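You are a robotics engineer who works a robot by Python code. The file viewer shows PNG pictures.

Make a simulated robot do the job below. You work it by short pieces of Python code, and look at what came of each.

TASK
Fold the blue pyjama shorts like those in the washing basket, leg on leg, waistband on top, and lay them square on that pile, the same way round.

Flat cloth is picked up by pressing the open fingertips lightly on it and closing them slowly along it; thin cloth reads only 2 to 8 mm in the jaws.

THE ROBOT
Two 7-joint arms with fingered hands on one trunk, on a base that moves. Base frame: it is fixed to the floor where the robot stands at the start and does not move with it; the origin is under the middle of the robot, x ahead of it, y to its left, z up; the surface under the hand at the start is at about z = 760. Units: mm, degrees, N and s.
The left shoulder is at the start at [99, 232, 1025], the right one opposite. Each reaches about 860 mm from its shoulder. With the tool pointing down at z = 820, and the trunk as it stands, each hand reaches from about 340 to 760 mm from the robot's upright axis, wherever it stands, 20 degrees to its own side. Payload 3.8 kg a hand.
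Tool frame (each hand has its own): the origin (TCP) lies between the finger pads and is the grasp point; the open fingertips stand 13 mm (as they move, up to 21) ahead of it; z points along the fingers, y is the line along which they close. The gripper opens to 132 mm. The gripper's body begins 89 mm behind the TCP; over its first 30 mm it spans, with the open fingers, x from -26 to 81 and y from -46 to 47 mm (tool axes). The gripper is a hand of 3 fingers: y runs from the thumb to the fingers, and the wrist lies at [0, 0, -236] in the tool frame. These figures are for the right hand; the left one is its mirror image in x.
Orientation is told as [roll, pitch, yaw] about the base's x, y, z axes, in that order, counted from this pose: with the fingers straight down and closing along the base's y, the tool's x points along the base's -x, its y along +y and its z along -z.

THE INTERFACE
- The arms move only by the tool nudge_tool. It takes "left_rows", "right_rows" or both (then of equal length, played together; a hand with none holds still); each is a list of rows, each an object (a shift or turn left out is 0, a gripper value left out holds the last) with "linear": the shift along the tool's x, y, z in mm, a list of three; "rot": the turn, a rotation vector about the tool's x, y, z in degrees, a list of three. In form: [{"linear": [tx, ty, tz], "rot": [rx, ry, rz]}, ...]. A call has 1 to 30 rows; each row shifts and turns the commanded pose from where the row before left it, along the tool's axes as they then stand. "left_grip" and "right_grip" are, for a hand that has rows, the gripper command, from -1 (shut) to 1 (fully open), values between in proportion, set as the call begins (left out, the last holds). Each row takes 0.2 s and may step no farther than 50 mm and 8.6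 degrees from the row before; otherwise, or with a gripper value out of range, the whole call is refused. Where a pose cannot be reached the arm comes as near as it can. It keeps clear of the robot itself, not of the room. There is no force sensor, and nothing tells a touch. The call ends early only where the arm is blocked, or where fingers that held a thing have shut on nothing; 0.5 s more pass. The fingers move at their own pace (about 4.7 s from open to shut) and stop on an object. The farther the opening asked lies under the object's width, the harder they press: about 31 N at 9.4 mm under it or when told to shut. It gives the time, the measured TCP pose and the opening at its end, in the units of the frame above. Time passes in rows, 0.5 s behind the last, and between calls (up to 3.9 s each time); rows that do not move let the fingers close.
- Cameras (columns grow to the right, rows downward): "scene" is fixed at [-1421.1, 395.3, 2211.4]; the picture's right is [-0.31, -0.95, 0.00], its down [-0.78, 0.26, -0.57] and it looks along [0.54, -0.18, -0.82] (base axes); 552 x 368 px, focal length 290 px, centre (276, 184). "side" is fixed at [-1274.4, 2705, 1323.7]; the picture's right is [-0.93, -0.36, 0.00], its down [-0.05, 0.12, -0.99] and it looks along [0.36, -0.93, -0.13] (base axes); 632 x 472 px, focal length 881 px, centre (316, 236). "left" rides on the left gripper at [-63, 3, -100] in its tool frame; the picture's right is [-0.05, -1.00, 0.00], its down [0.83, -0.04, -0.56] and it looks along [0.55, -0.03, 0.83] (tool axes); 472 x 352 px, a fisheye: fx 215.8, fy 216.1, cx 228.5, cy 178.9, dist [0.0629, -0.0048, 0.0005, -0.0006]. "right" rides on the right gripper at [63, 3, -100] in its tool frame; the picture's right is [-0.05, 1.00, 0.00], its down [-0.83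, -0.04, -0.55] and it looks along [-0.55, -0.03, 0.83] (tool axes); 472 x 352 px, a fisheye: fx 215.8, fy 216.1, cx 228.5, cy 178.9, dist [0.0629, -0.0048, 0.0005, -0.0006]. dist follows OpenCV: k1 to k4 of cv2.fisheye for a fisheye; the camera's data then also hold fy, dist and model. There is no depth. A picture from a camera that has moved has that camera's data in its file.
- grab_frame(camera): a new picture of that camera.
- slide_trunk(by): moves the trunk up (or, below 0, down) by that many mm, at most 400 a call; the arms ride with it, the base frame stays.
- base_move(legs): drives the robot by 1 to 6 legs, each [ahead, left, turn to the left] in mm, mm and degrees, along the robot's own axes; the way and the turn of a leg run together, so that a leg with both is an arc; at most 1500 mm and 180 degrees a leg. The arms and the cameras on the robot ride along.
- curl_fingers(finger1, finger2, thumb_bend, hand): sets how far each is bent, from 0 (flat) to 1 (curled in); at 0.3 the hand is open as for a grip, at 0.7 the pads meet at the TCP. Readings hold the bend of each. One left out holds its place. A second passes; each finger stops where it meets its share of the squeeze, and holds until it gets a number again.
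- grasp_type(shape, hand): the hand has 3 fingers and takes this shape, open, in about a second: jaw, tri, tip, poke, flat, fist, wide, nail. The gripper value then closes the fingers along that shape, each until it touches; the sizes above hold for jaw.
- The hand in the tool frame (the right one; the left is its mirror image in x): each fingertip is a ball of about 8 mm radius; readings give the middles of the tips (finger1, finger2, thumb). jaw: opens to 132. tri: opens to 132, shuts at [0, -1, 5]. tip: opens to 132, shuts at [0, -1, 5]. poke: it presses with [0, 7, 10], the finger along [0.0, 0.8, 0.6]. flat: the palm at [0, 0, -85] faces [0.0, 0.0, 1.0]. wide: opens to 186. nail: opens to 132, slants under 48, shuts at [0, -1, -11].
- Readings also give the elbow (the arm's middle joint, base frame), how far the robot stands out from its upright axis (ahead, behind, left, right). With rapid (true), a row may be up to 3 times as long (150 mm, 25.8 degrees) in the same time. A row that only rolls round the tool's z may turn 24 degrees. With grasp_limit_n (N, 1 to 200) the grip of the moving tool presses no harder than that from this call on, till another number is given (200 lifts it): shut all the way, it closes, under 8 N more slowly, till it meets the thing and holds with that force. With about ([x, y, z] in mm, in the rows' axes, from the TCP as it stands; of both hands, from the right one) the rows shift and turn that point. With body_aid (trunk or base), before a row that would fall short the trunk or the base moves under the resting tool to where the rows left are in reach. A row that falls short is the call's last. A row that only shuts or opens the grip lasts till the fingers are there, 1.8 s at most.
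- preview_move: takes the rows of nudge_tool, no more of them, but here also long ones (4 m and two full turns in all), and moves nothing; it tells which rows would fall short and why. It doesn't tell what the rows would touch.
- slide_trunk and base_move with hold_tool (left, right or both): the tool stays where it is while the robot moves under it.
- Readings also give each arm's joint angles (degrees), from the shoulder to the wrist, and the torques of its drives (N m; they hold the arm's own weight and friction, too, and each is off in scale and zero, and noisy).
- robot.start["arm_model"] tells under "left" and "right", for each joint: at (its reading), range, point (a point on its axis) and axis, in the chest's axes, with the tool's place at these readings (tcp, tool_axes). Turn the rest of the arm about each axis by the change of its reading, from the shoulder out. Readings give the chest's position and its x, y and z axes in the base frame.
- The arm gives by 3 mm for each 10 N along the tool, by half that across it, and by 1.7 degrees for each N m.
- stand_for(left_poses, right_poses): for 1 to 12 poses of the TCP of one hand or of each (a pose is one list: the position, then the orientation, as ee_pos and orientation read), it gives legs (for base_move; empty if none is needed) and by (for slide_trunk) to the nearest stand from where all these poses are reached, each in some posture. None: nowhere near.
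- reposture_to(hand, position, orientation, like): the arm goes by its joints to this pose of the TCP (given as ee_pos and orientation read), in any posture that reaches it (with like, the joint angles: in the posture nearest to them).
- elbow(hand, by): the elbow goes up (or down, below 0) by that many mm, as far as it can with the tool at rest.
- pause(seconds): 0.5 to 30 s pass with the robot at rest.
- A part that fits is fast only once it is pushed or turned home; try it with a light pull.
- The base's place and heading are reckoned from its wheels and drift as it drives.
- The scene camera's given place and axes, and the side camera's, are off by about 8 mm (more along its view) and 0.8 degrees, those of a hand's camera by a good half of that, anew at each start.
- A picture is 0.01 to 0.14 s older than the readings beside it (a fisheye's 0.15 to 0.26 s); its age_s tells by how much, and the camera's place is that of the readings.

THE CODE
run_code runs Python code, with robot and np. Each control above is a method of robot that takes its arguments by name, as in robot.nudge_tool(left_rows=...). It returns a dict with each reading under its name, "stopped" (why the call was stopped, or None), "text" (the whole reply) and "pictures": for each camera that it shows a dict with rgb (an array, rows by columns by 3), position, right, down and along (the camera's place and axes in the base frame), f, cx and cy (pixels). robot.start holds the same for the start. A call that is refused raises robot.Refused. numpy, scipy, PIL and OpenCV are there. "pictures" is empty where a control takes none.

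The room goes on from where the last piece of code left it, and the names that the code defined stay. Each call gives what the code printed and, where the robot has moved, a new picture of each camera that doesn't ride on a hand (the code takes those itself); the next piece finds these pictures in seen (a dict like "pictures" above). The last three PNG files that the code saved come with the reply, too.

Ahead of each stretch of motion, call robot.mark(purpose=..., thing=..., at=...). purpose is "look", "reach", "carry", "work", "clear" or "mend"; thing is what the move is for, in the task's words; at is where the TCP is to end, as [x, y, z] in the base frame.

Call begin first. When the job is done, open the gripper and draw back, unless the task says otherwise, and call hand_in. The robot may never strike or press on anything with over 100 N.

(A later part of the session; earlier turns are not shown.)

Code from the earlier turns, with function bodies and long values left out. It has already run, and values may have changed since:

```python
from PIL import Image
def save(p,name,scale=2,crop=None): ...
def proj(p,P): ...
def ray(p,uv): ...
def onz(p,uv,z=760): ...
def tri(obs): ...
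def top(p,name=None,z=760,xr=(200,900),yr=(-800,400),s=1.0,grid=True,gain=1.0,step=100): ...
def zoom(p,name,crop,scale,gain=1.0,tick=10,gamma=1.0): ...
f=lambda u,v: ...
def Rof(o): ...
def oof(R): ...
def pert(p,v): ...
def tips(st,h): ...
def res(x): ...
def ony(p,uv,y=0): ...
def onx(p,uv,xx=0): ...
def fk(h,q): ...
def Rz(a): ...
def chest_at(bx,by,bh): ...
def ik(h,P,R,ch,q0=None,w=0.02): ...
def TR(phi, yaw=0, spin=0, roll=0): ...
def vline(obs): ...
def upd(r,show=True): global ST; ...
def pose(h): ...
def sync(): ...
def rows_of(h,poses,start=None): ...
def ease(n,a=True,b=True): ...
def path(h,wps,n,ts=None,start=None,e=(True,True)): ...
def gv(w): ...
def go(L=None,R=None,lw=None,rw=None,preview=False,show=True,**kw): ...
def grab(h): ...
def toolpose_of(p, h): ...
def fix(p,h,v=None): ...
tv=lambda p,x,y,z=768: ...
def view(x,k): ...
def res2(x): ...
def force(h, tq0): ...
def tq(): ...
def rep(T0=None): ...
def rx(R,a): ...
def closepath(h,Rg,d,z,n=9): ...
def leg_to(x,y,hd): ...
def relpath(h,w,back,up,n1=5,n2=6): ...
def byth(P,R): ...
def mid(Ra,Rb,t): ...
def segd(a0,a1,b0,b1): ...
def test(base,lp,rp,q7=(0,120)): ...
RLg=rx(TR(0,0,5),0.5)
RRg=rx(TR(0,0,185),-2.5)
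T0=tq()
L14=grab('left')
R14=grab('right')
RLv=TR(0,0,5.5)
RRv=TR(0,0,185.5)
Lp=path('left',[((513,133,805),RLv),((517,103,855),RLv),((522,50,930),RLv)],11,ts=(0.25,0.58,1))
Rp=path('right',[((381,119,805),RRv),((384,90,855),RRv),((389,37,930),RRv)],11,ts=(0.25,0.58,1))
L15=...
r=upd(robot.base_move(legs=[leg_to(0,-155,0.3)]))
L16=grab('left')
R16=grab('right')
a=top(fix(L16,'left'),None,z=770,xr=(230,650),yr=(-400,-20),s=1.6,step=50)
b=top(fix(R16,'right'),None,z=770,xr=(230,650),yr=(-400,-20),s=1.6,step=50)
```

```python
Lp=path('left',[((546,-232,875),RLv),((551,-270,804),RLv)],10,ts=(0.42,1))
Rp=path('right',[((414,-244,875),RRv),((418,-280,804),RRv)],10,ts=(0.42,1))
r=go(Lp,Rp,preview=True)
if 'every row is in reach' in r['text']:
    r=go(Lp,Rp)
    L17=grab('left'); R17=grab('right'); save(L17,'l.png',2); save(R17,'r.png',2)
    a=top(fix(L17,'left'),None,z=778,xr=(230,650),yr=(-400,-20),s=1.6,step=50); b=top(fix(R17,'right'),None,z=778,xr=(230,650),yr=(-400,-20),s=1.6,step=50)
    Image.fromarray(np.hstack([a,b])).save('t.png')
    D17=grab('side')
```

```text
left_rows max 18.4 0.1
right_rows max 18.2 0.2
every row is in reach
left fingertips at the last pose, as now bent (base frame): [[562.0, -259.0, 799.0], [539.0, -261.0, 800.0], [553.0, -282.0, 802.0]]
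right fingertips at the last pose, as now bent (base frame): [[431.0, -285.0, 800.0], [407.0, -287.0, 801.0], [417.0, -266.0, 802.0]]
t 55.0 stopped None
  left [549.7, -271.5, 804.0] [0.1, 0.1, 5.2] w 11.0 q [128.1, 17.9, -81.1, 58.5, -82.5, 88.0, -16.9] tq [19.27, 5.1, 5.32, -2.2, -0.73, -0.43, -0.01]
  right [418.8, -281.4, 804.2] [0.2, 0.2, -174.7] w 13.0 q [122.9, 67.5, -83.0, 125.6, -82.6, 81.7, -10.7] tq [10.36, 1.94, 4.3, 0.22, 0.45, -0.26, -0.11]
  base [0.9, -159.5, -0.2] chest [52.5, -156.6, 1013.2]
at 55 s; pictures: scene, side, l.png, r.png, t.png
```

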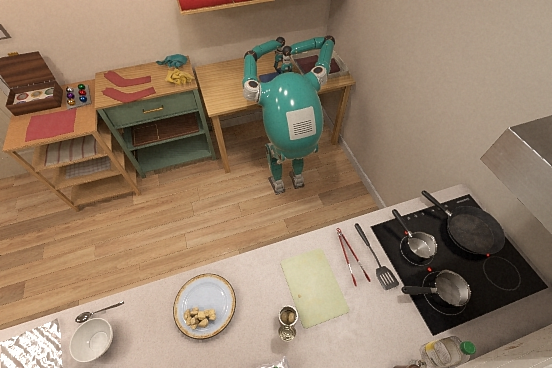

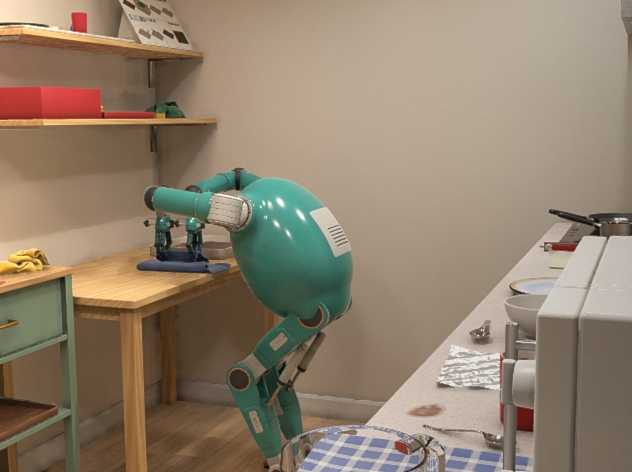

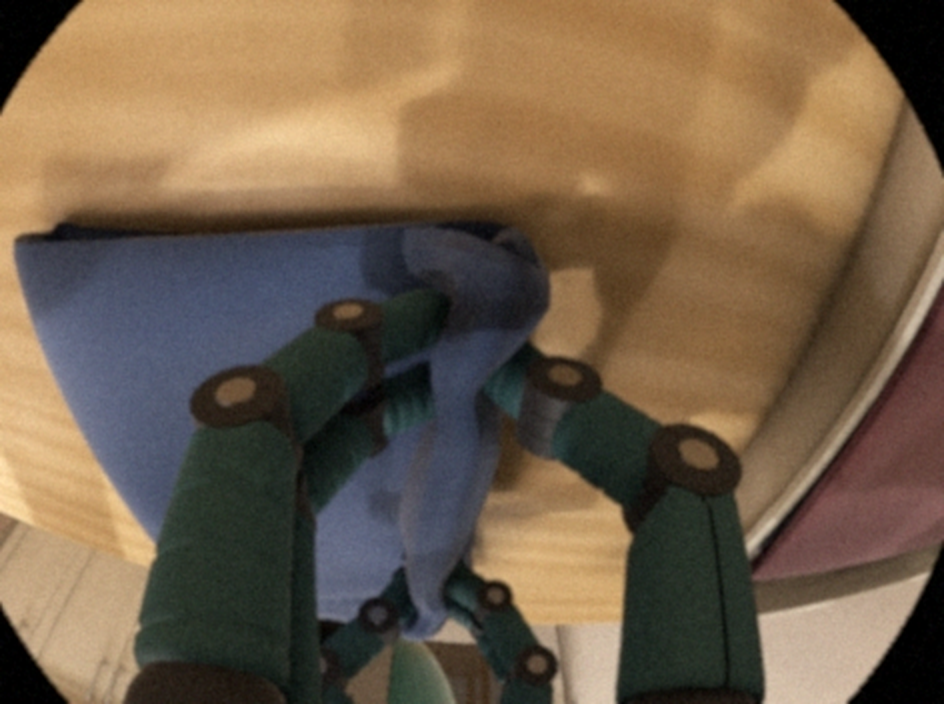

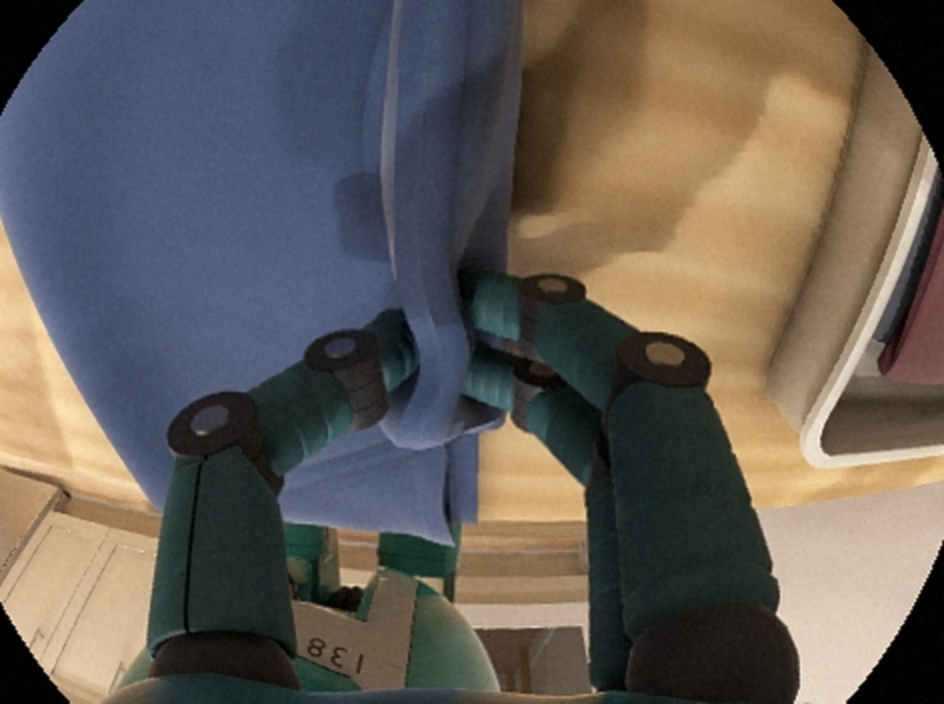

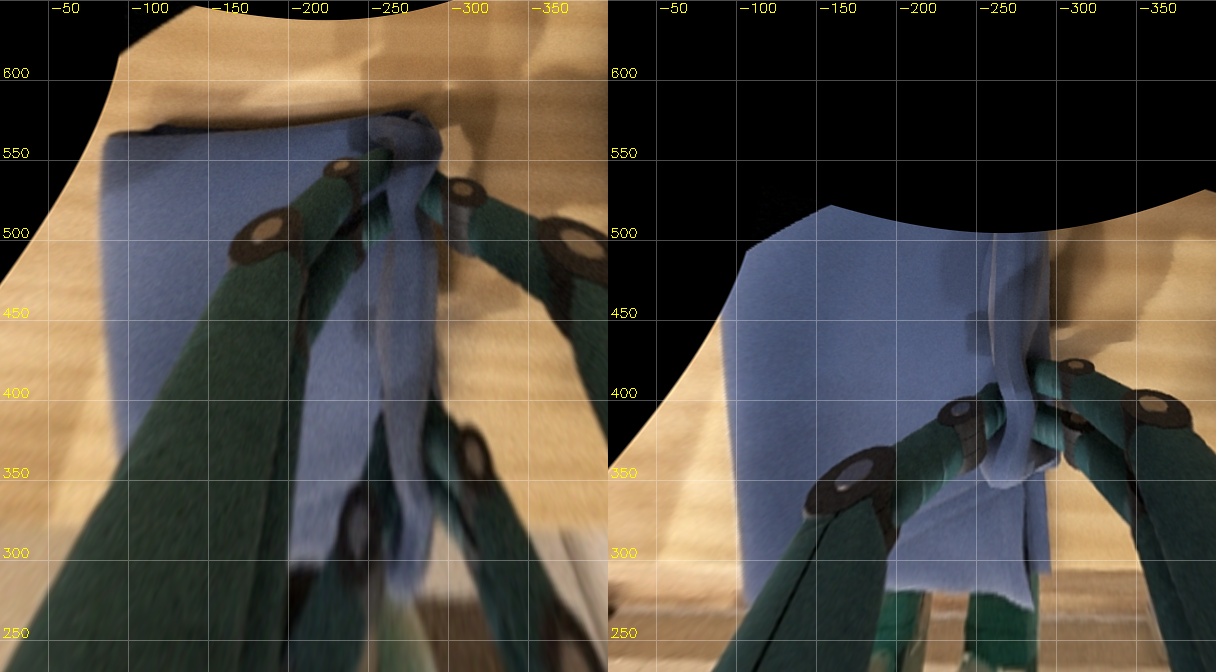

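```python
Lp=path('left',[((545,-200,880),RLv),((535,-92,962),RLv)],10,ts=(0.45,1))
Rp=path('right',[((412,-210,880),RRv),((402,-102,962),RRv)],10,ts=(0.45,1))
r=go(Lp,Rp,preview=True)
if 'every row is in reach' in r['text']:
    robot.mark(purpose='mend',thing='blue pyjama shorts (place of the second fold)',at=[535,-92,962])
    r=go(Lp,Rp)
    L18=grab('left'); R18=grab('right'); save(L18,'l.png',2)
    a=top(fix(L18,'left'),None,z=785,xr=(230,650),yr=(-350,30),s=1.6,step=50); b=top(fix(R18,'right'),None,z=785,xr=(230,650),yr=(-350,30),s=1.6,step=50)
    Image.fromarray(np.hstack([a,b])).save('t.png')
    zoom(grab('side'),'z2.png',(110,190,260,295),8,gamma=0.7)
```

```text
left_rows max 31.5 0.0
right_rows max 31.5 0.0
every row is in reach
left fingertips at the last pose, as now bent (base frame): [[547.0, -81.0, 957.0], [523.0, -83.0, 958.0], [537.0, -104.0, 960.0]]
right fingertips at the last pose, as now bent (base frame): [[415.0, -107.0, 958.0], [391.0, -109.0, 959.0], [401.0, -88.0, 960.0]]
t 57.6 stopped None
  left [534.4, -93.4, 960.7] [0.0, 0.3, 5.2] w 11.0 q [134.7, 50.3, -72.7, 84.4, -72.9, 102.3, -18.2] tq [18.77, 3.41, 6.4, -3.13, -1.08, -0.4, 0.05]
  right [404.1, -103.8, 961.3] [0.3, 0.3, -174.7] w 13.0 q [144.2, 38.6, -75.2, 98.2, -64.6, 94.1, -2.4] tq [13.67, 1.52, 5.99, -1.1, 1.02, -0.27, -0.06]
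  base [0.9, -159.5, -0.2] chest [52.7, -156.8, 1012.7]
at 58 s; pictures: scene, side, l.png, t.png, z2.png
```

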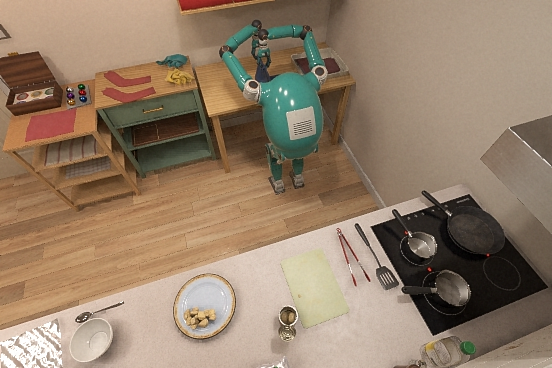

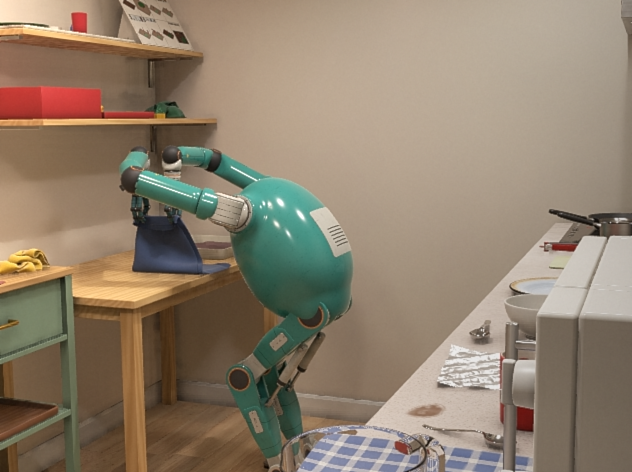

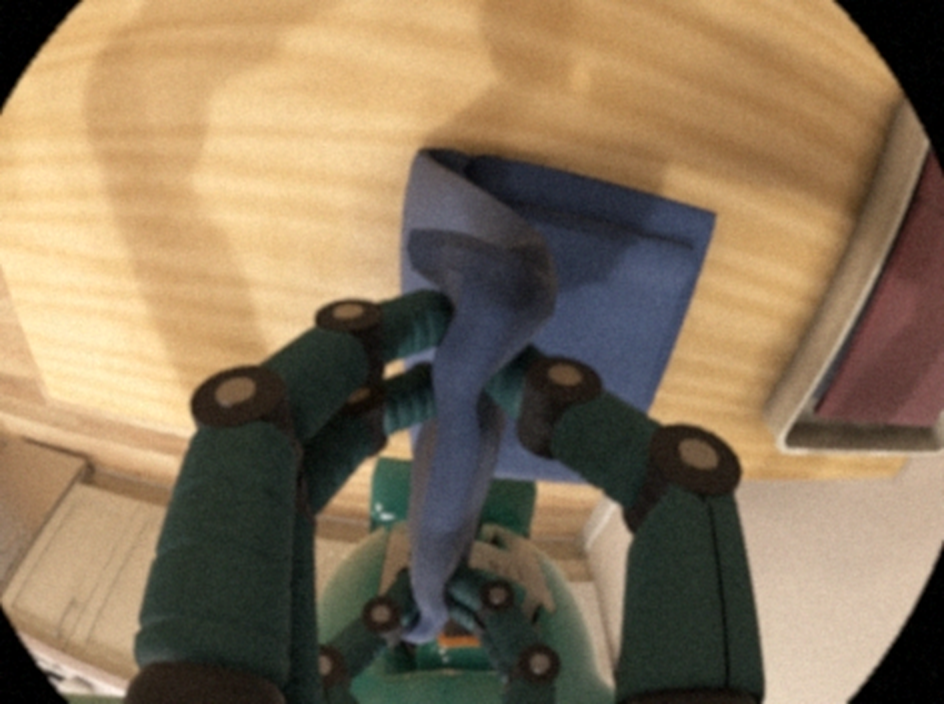

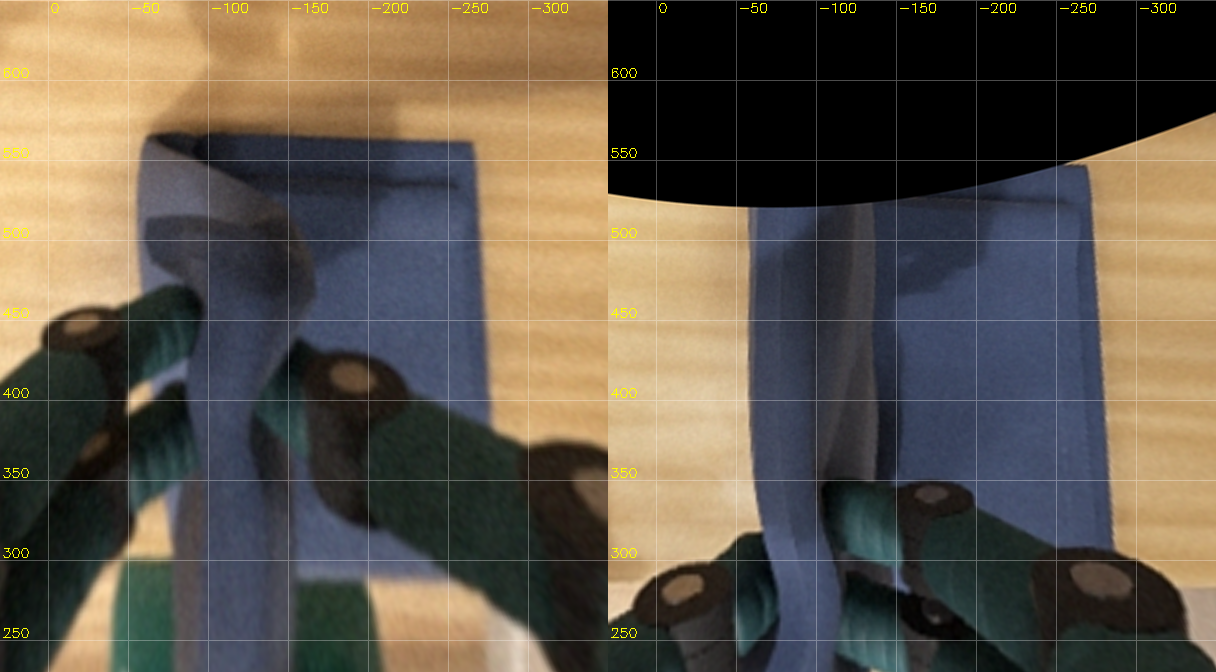

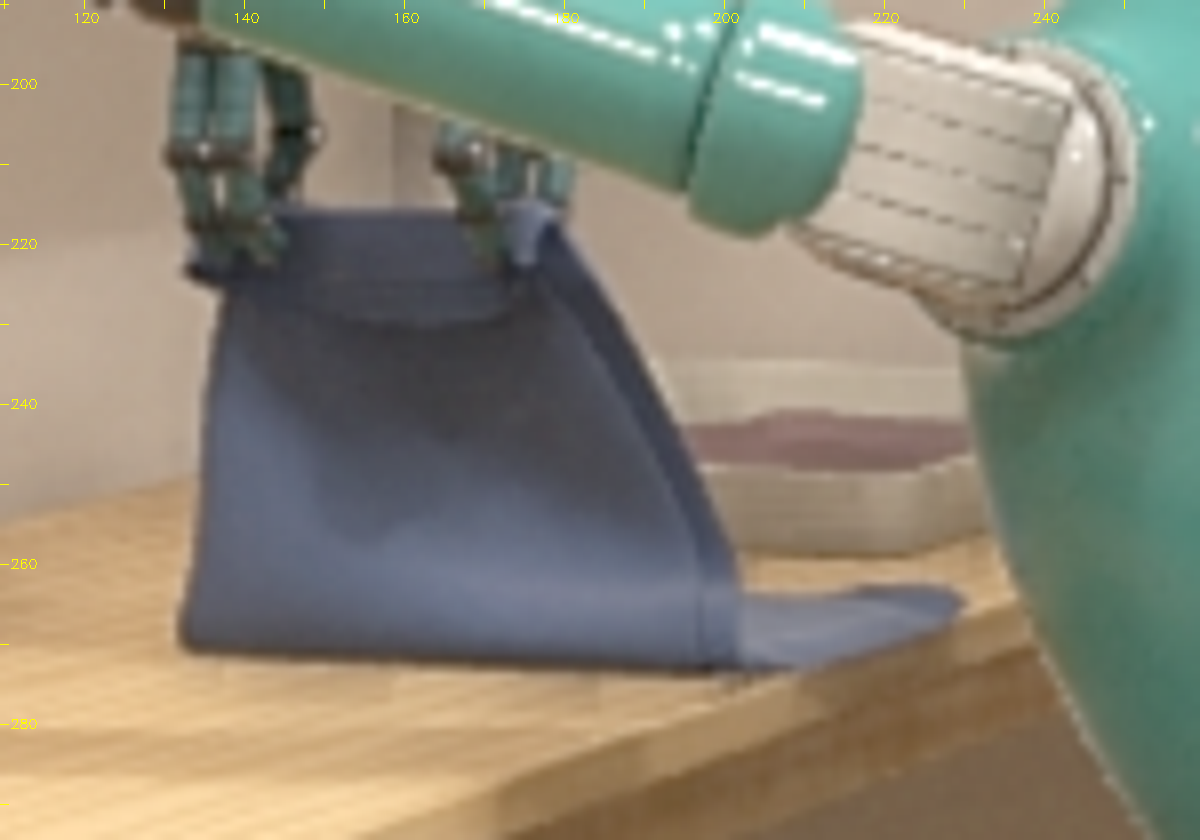

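```python
Lp=path('left',[((539,-152,925),RLv),((544,-200,862),RLv),((548,-242,804),RLv)],11,ts=(0.31,0.67,1))
Rp=path('right',[((406,-162,925),RRv),((411,-210,862),RRv),((415,-252,804),RRv)],11,ts=(0.31,0.67,1))
robot.mark(purpose='work',thing='blue pyjama shorts (fold waistband on top)',at=[548,-242,804])
r=go(Lp,Rp)
L19=grab('left'); R19=grab('right'); save(L19,'l.png',2); save(R19,'r.png',2)
a=top(fix(L19,'left'),None,z=783,xr=(230,650),yr=(-380,0),s=1.6,step=50); b=top(fix(R19,'right'),None,z=783,xr=(230,650),yr=(-380,0),s=1.6,step=50)
Image.fromarray(np.hstack([a,b])).save('t.png')
```

```text
t 60.6 stopped None
  left [547.1, -242.6, 803.9] [0.1, 0.1, 5.2] w 11.0 q [127.1, 23.8, -81.0, 66.5, -82.8, 87.8, -14.8] tq [19.36, 4.08, 6.17, -1.65, -0.82, -0.39, 0.04]
  right [416.3, -253.4, 804.0] [0.2, 0.2, -174.7] w 13.0 q [124.2, 62.4, -83.1, 123.9, -82.4, 81.8, -7.0] tq [11.09, 1.73, 4.58, 0.71, 0.49, -0.23, -0.05]
  base [0.9, -159.5, -0.2] chest [52.6, -156.6, 1012.7]
at 61 s; pictures: scene, side, l.png, r.png, t.png
```

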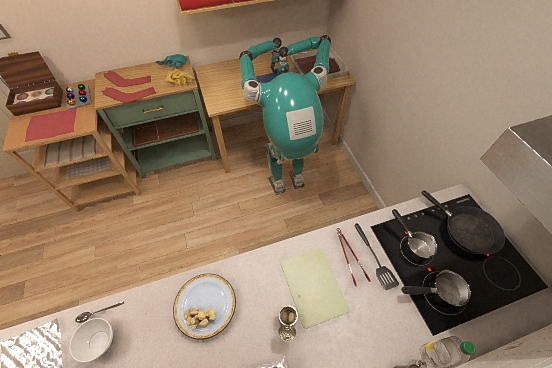

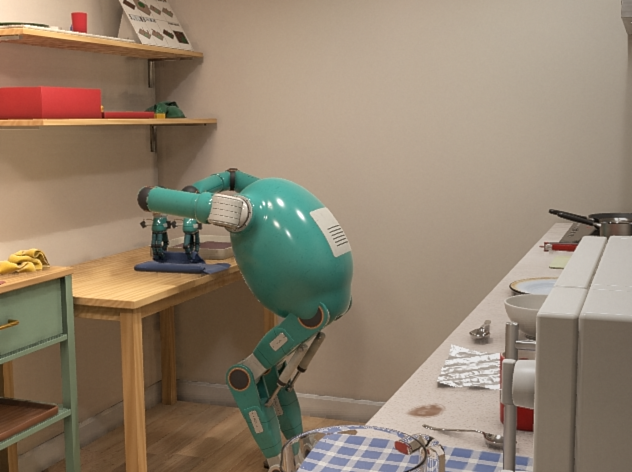

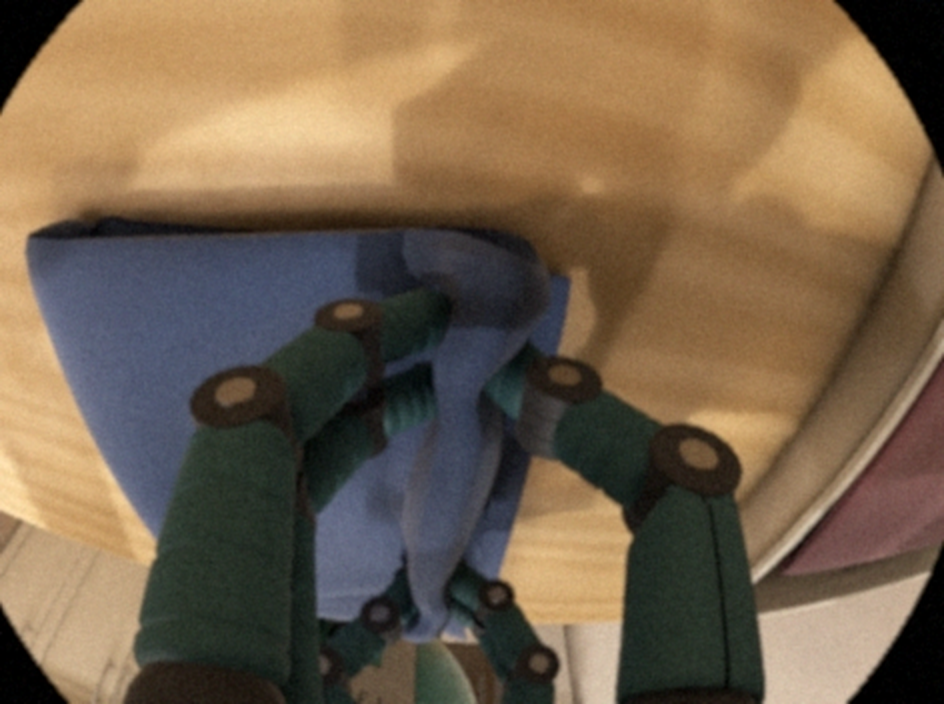

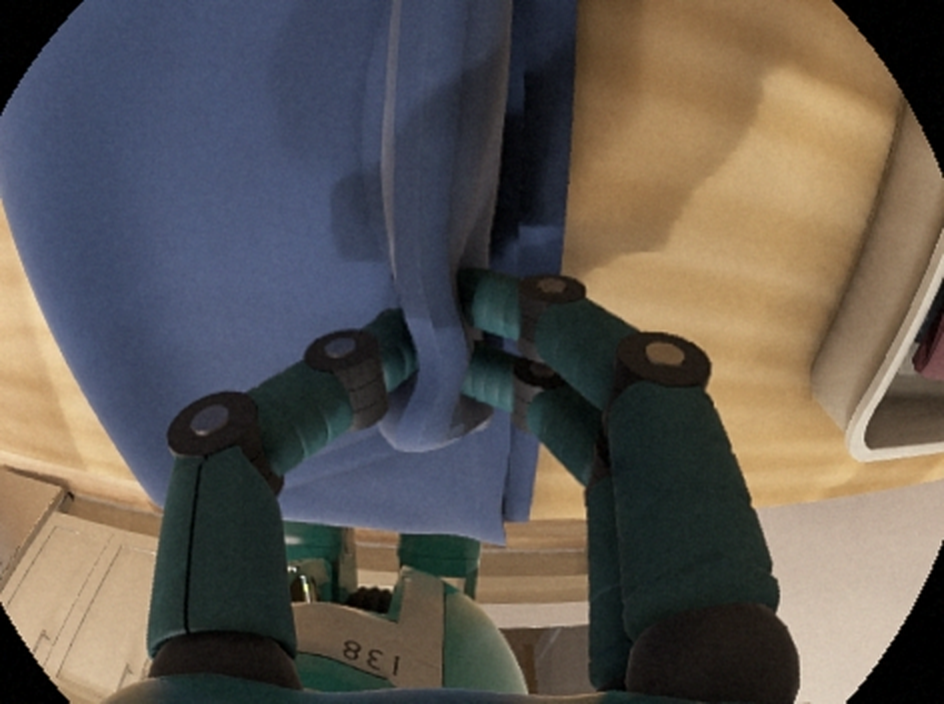

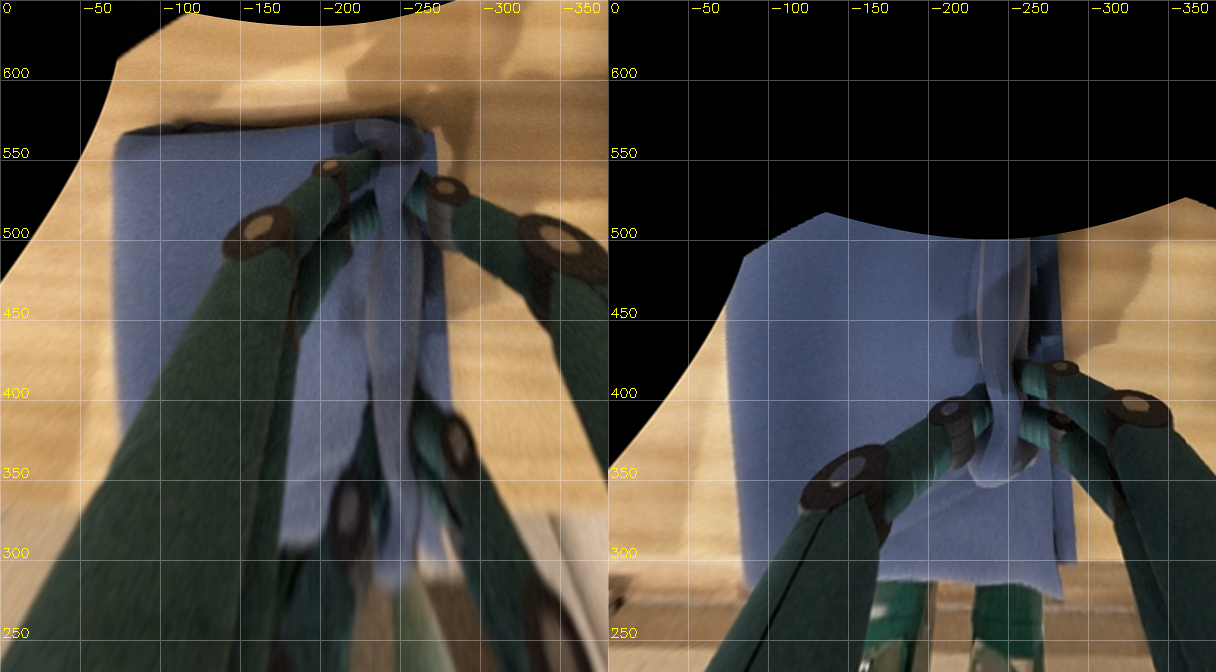

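```python
RLs=rx(RLv,11); RRs=rx(RRv,-11)
print(RLs[:,2],RRs[:,2])
Lp=path('left',[((548,-244,803),RLs)],9); Rp=path('right',[((414,-254,803),RRs)],9)
r=go(Lp,Rp,preview=True)
if 'every row is in reach' in r['text']:
    r=go(Lp,Rp,lw=62,rw=62); rep()
    L20=grab('left'); R20=grab('right'); save(L20,'l.png',2); save(R20,'r.png',2)
    zoom(grab('side'),'z2.png',(110,190,260,295),8,gamma=0.7)
```

```text
[ 0.02 -0.19 -0.98] [ 0.02 -0.19 -0.98]
left_rows max 0.3 1.6
right_rows max 0.4 1.6
every row is in reach
left fingertips at the last pose, as now bent (base frame): [[560.0, -234.0, 796.0], [536.0, -236.0, 797.0], [550.0, -256.0, 803.0]]
right fingertips at the last pose, as now bent (base frame): [[427.0, -260.0, 800.0], [403.0, -261.0, 801.0], [413.0, -240.0, 798.0]]
t 62.8 stopped None
  left [548.1, -244.8, 802.5] [-10.9, -0.1, 5.7] w 62.9 q [122.8, 31.4, -77.4, 76.6, -84.1, 78.6, -12.6] tq [19.17, 3.0, 6.88, -0.39, 0.15, -0.01, 0.0]
  right [414.5, -255.4, 802.8] [11.2, 0.1, -174.3] w 62.3 q [127.7, 54.5, -86.5, 120.9, -82.6, 90.2, -2.6] tq [12.93, 1.82, 4.73, -0.97, -0.22, 0.12, 0.02]
  base [0.9, -159.5, -0.2] chest [52.7, -156.7, 1012.7]
left err [ 0.1 -0.8 -0.5] F None tips [[-12.1, 39.1, 5.2], [12.4, 38.3, 4.4], [0.5, -41.3, 4.5]] [0.51, 0.51, 0.51] w 62.9
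right err [ 0.5 -1.4 -0.2] F None tips [[10.9, 38.8, 5.1], [-11.4, 39.3, 5.0], [0.3, -40.2, 3.9]] [0.51, 0.51, 0.51] w 62.3
at 63 s; pictures: scene, side, l.png, r.png, z2.png
```

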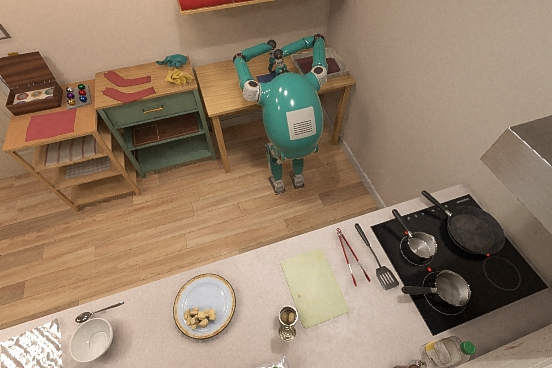

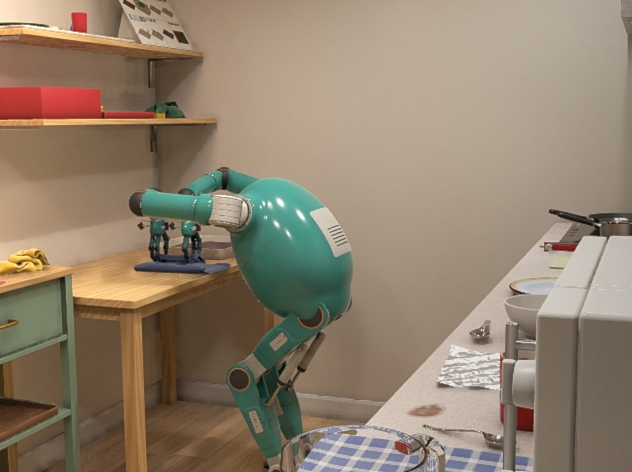

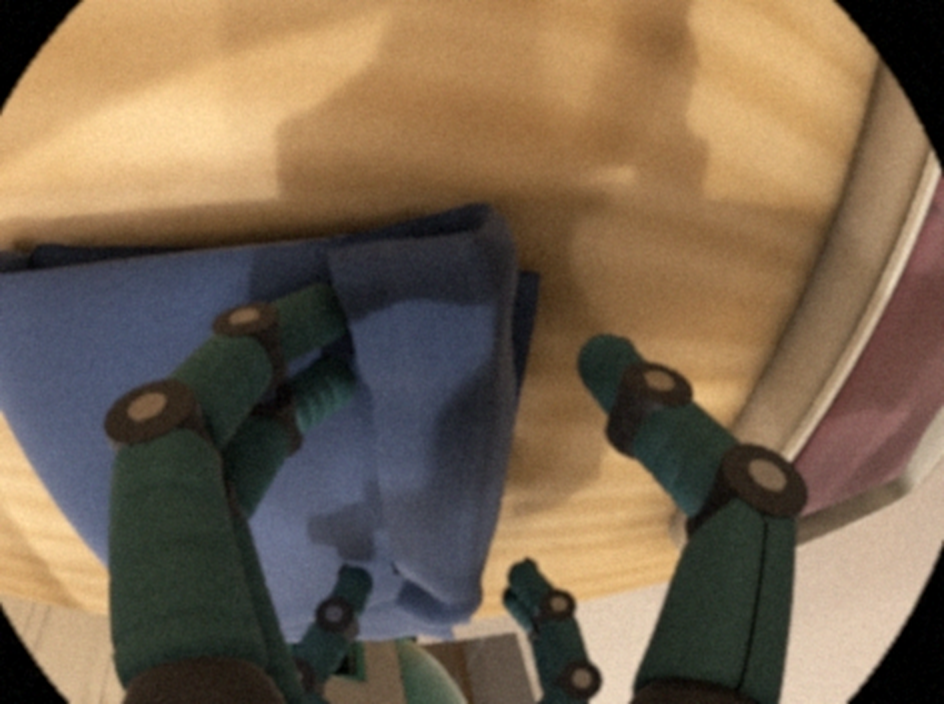

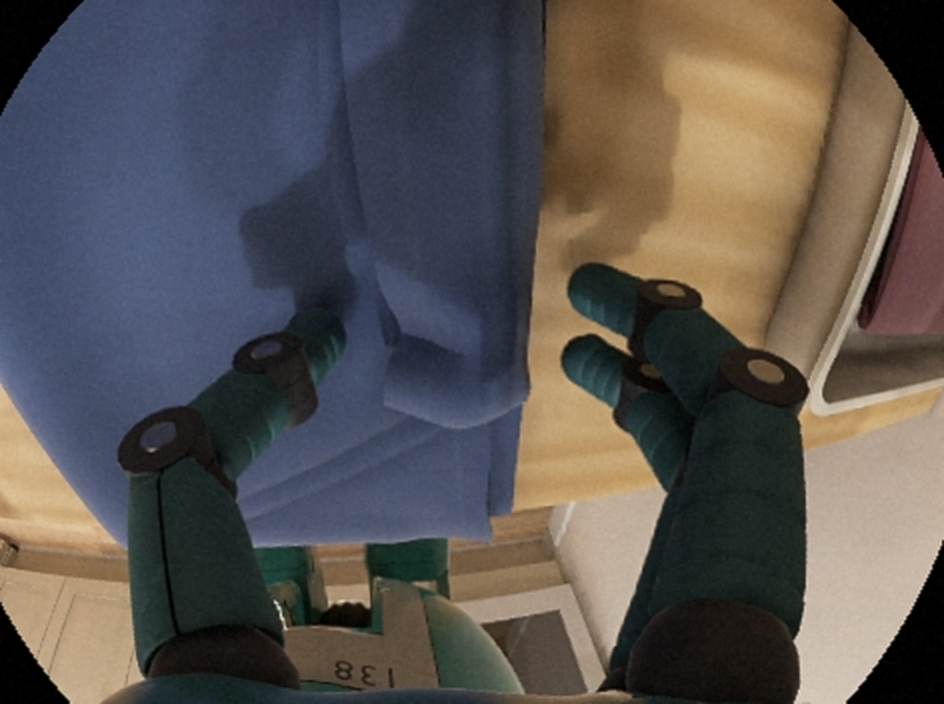

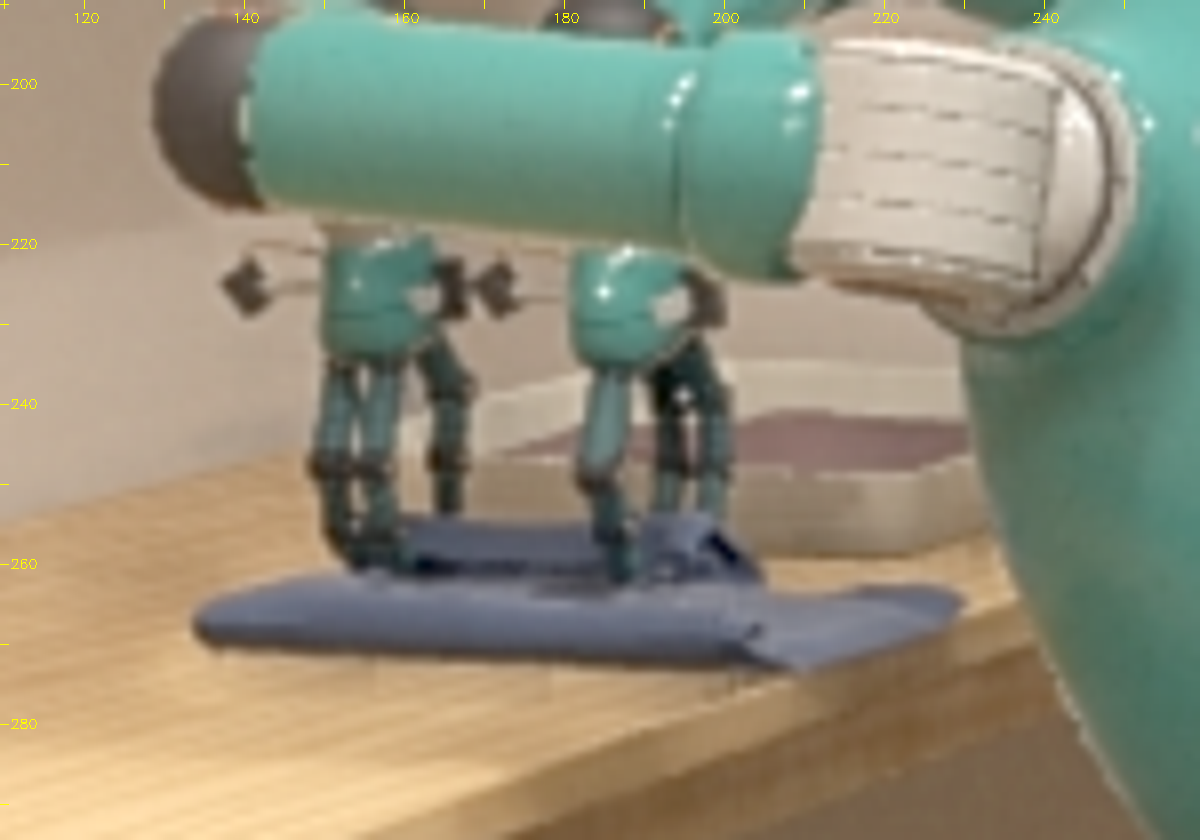

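```python
PL=np.array([0,38.7,4.8]); PR=np.array([0,-40.2,3.9])
def byL(P,a): R=rx(RLv,a); return (np.array(P,float)-R@PL,R)
def byR(P,a): R=rx(RRv,-a); return (np.array(P,float)-R@PR,R)
ts=(0.14,0.5,0.82,1)
Lp=path('left',[byL((545,-211,785),12),byL((549,-260,783),20),byL((553,-312,780),29),byL((553,-316,818),26)],15,ts=ts)
Rp=path('right',[byR((411,-220,784),12),byR((415,-269,781),20),byR((419,-320,778),29),byR((419,-324,818),26)],15,ts=ts)
r=go(Lp,Rp,preview=True)
if 'every row is in reach' in r['text']:
    robot.mark(purpose='work',thing='blue pyjama shorts (smooth the waistband)',at=[float(v) for v in Lp[-1][0]])
    r=go(Lp,Rp)
    L21=grab('left'); R21=grab('right'); save(L21,'l.png',2); save(R21,'r.png',2)
    zoom(grab('side'),'z2.png',(110,190,260,295),8,gamma=0.7)
```

```text
left_rows max 16.0 2.4
right_rows max 15.7 2.4
every row is in reach
left fingertips at the last pose, as now bent (base frame): [[566.0, -315.0, 817.0], [542.0, -318.0, 817.0], [561.0, -388.0, 853.0]]
right fingertips at the last pose, as now bent (base frame): [[438.0, -395.0, 851.0], [415.0, -397.0, 851.0], [420.0, -325.0, 818.0]]
t 66.3 stopped None
  left [556.4, -350.0, 838.6] [-26.1, -0.1, 5.5] w 62.9 q [123.0, 22.3, -71.4, 66.2, -84.0, 69.0, -15.0] tq [19.46, 3.17, 6.55, -0.22, 0.05, -0.29, 0.1]
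  right [422.7, -359.9, 838.6] [26.0, 0.2, -174.3] w 61.2 q [133.2, 63.9, -92.2, 124.8, -82.2, 101.8, -8.6] tq [12.0, 0.95, 4.48, -1.35, -0.2, 0.33, -0.05]
  base [0.9, -159.5, -0.2] chest [52.7, -156.7, 1013.0]
at 67 s; pictures: scene, side, l.png, r.png, z2.png
```

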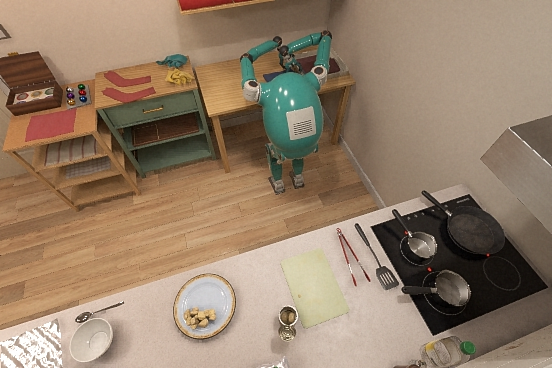

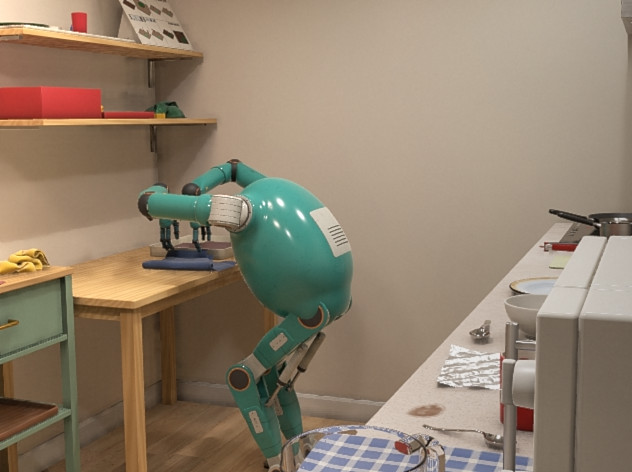

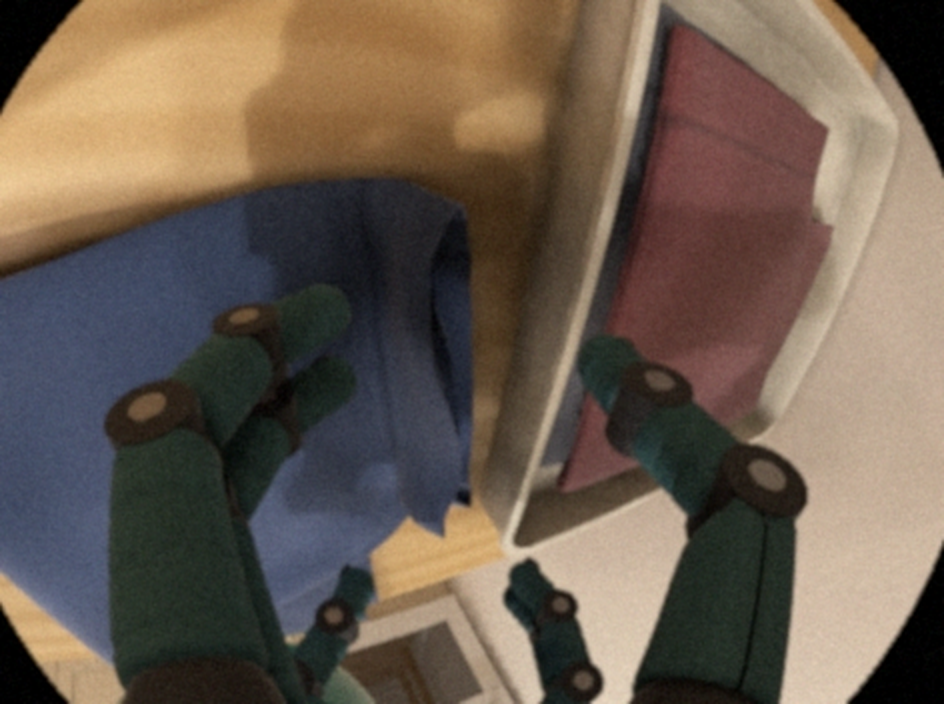

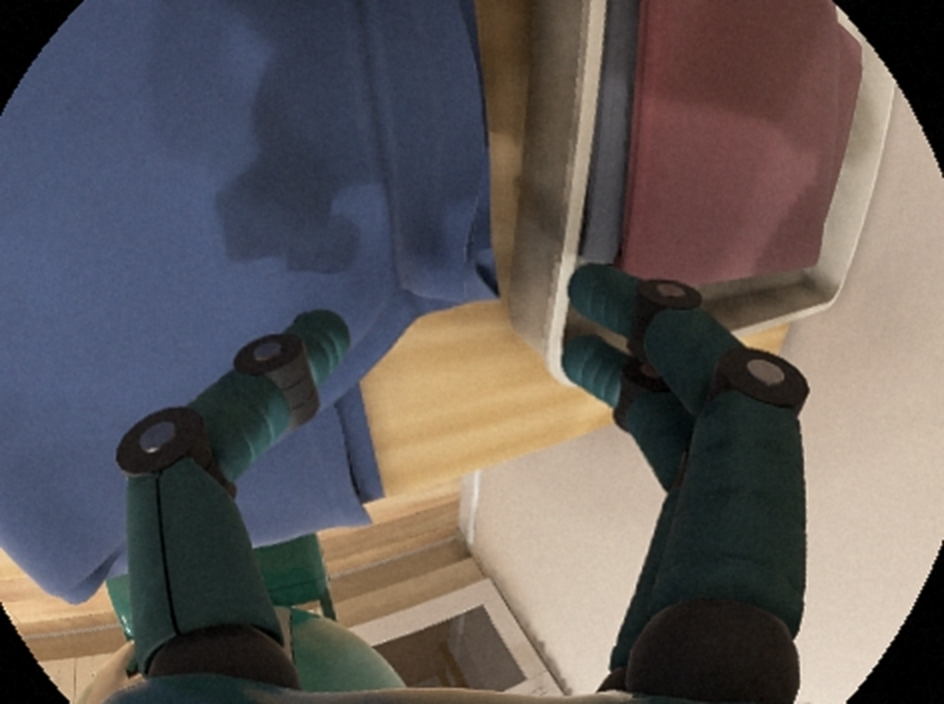

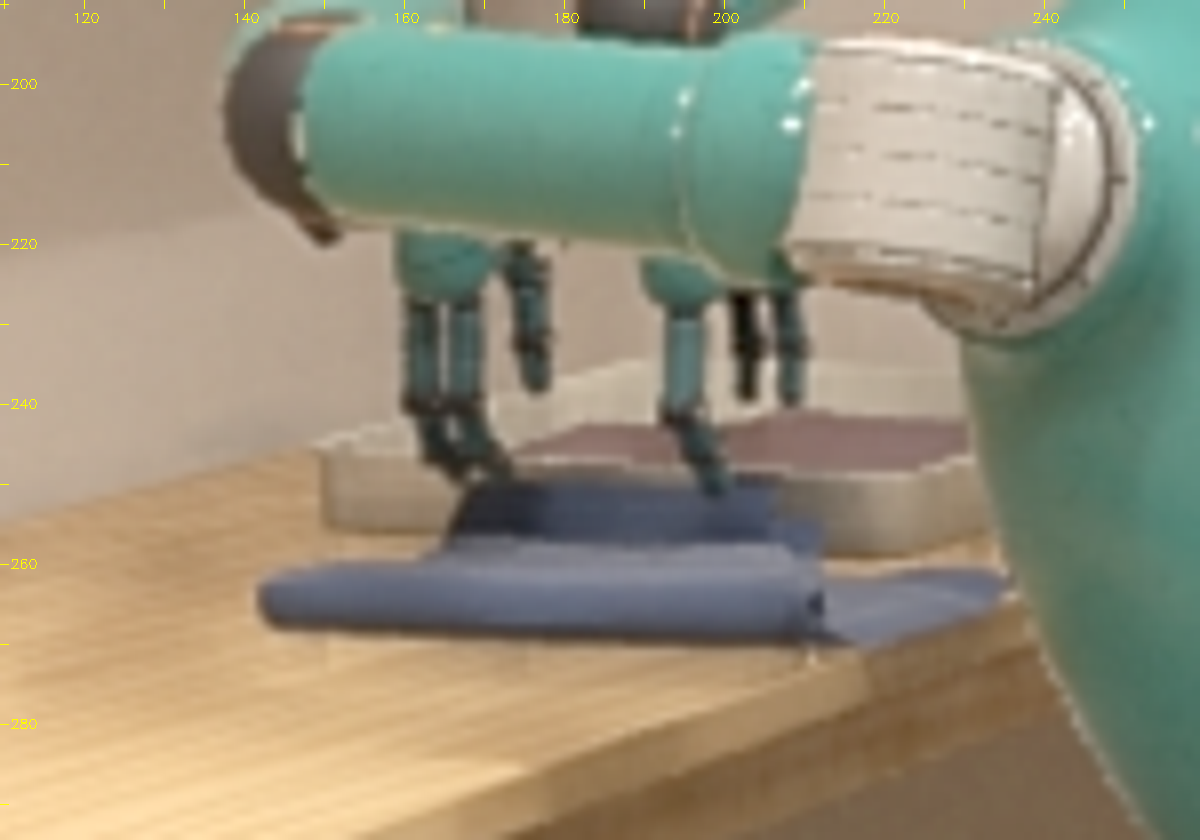

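```python
a=top(fix(L21,'left'),None,z=778,xr=(230,720),yr=(-460,-80),s=1.6,step=50,gain=1.3); b=top(fix(R21,'right'),None,z=772,xr=(230,720),yr=(-460,-80),s=1.6,step=50,gain=1.3)
Image.fromarray(np.hstack([a,b])).save('t.png')
zoom(L21,'z1.png',(130,70,290,310),5,gamma=0.6)
zoom(R21,'z2.png',(0,0,300,320),4,gamma=0.6)
```

```text
at 67 s; pictures: t.png, z1.png, z2.png
```

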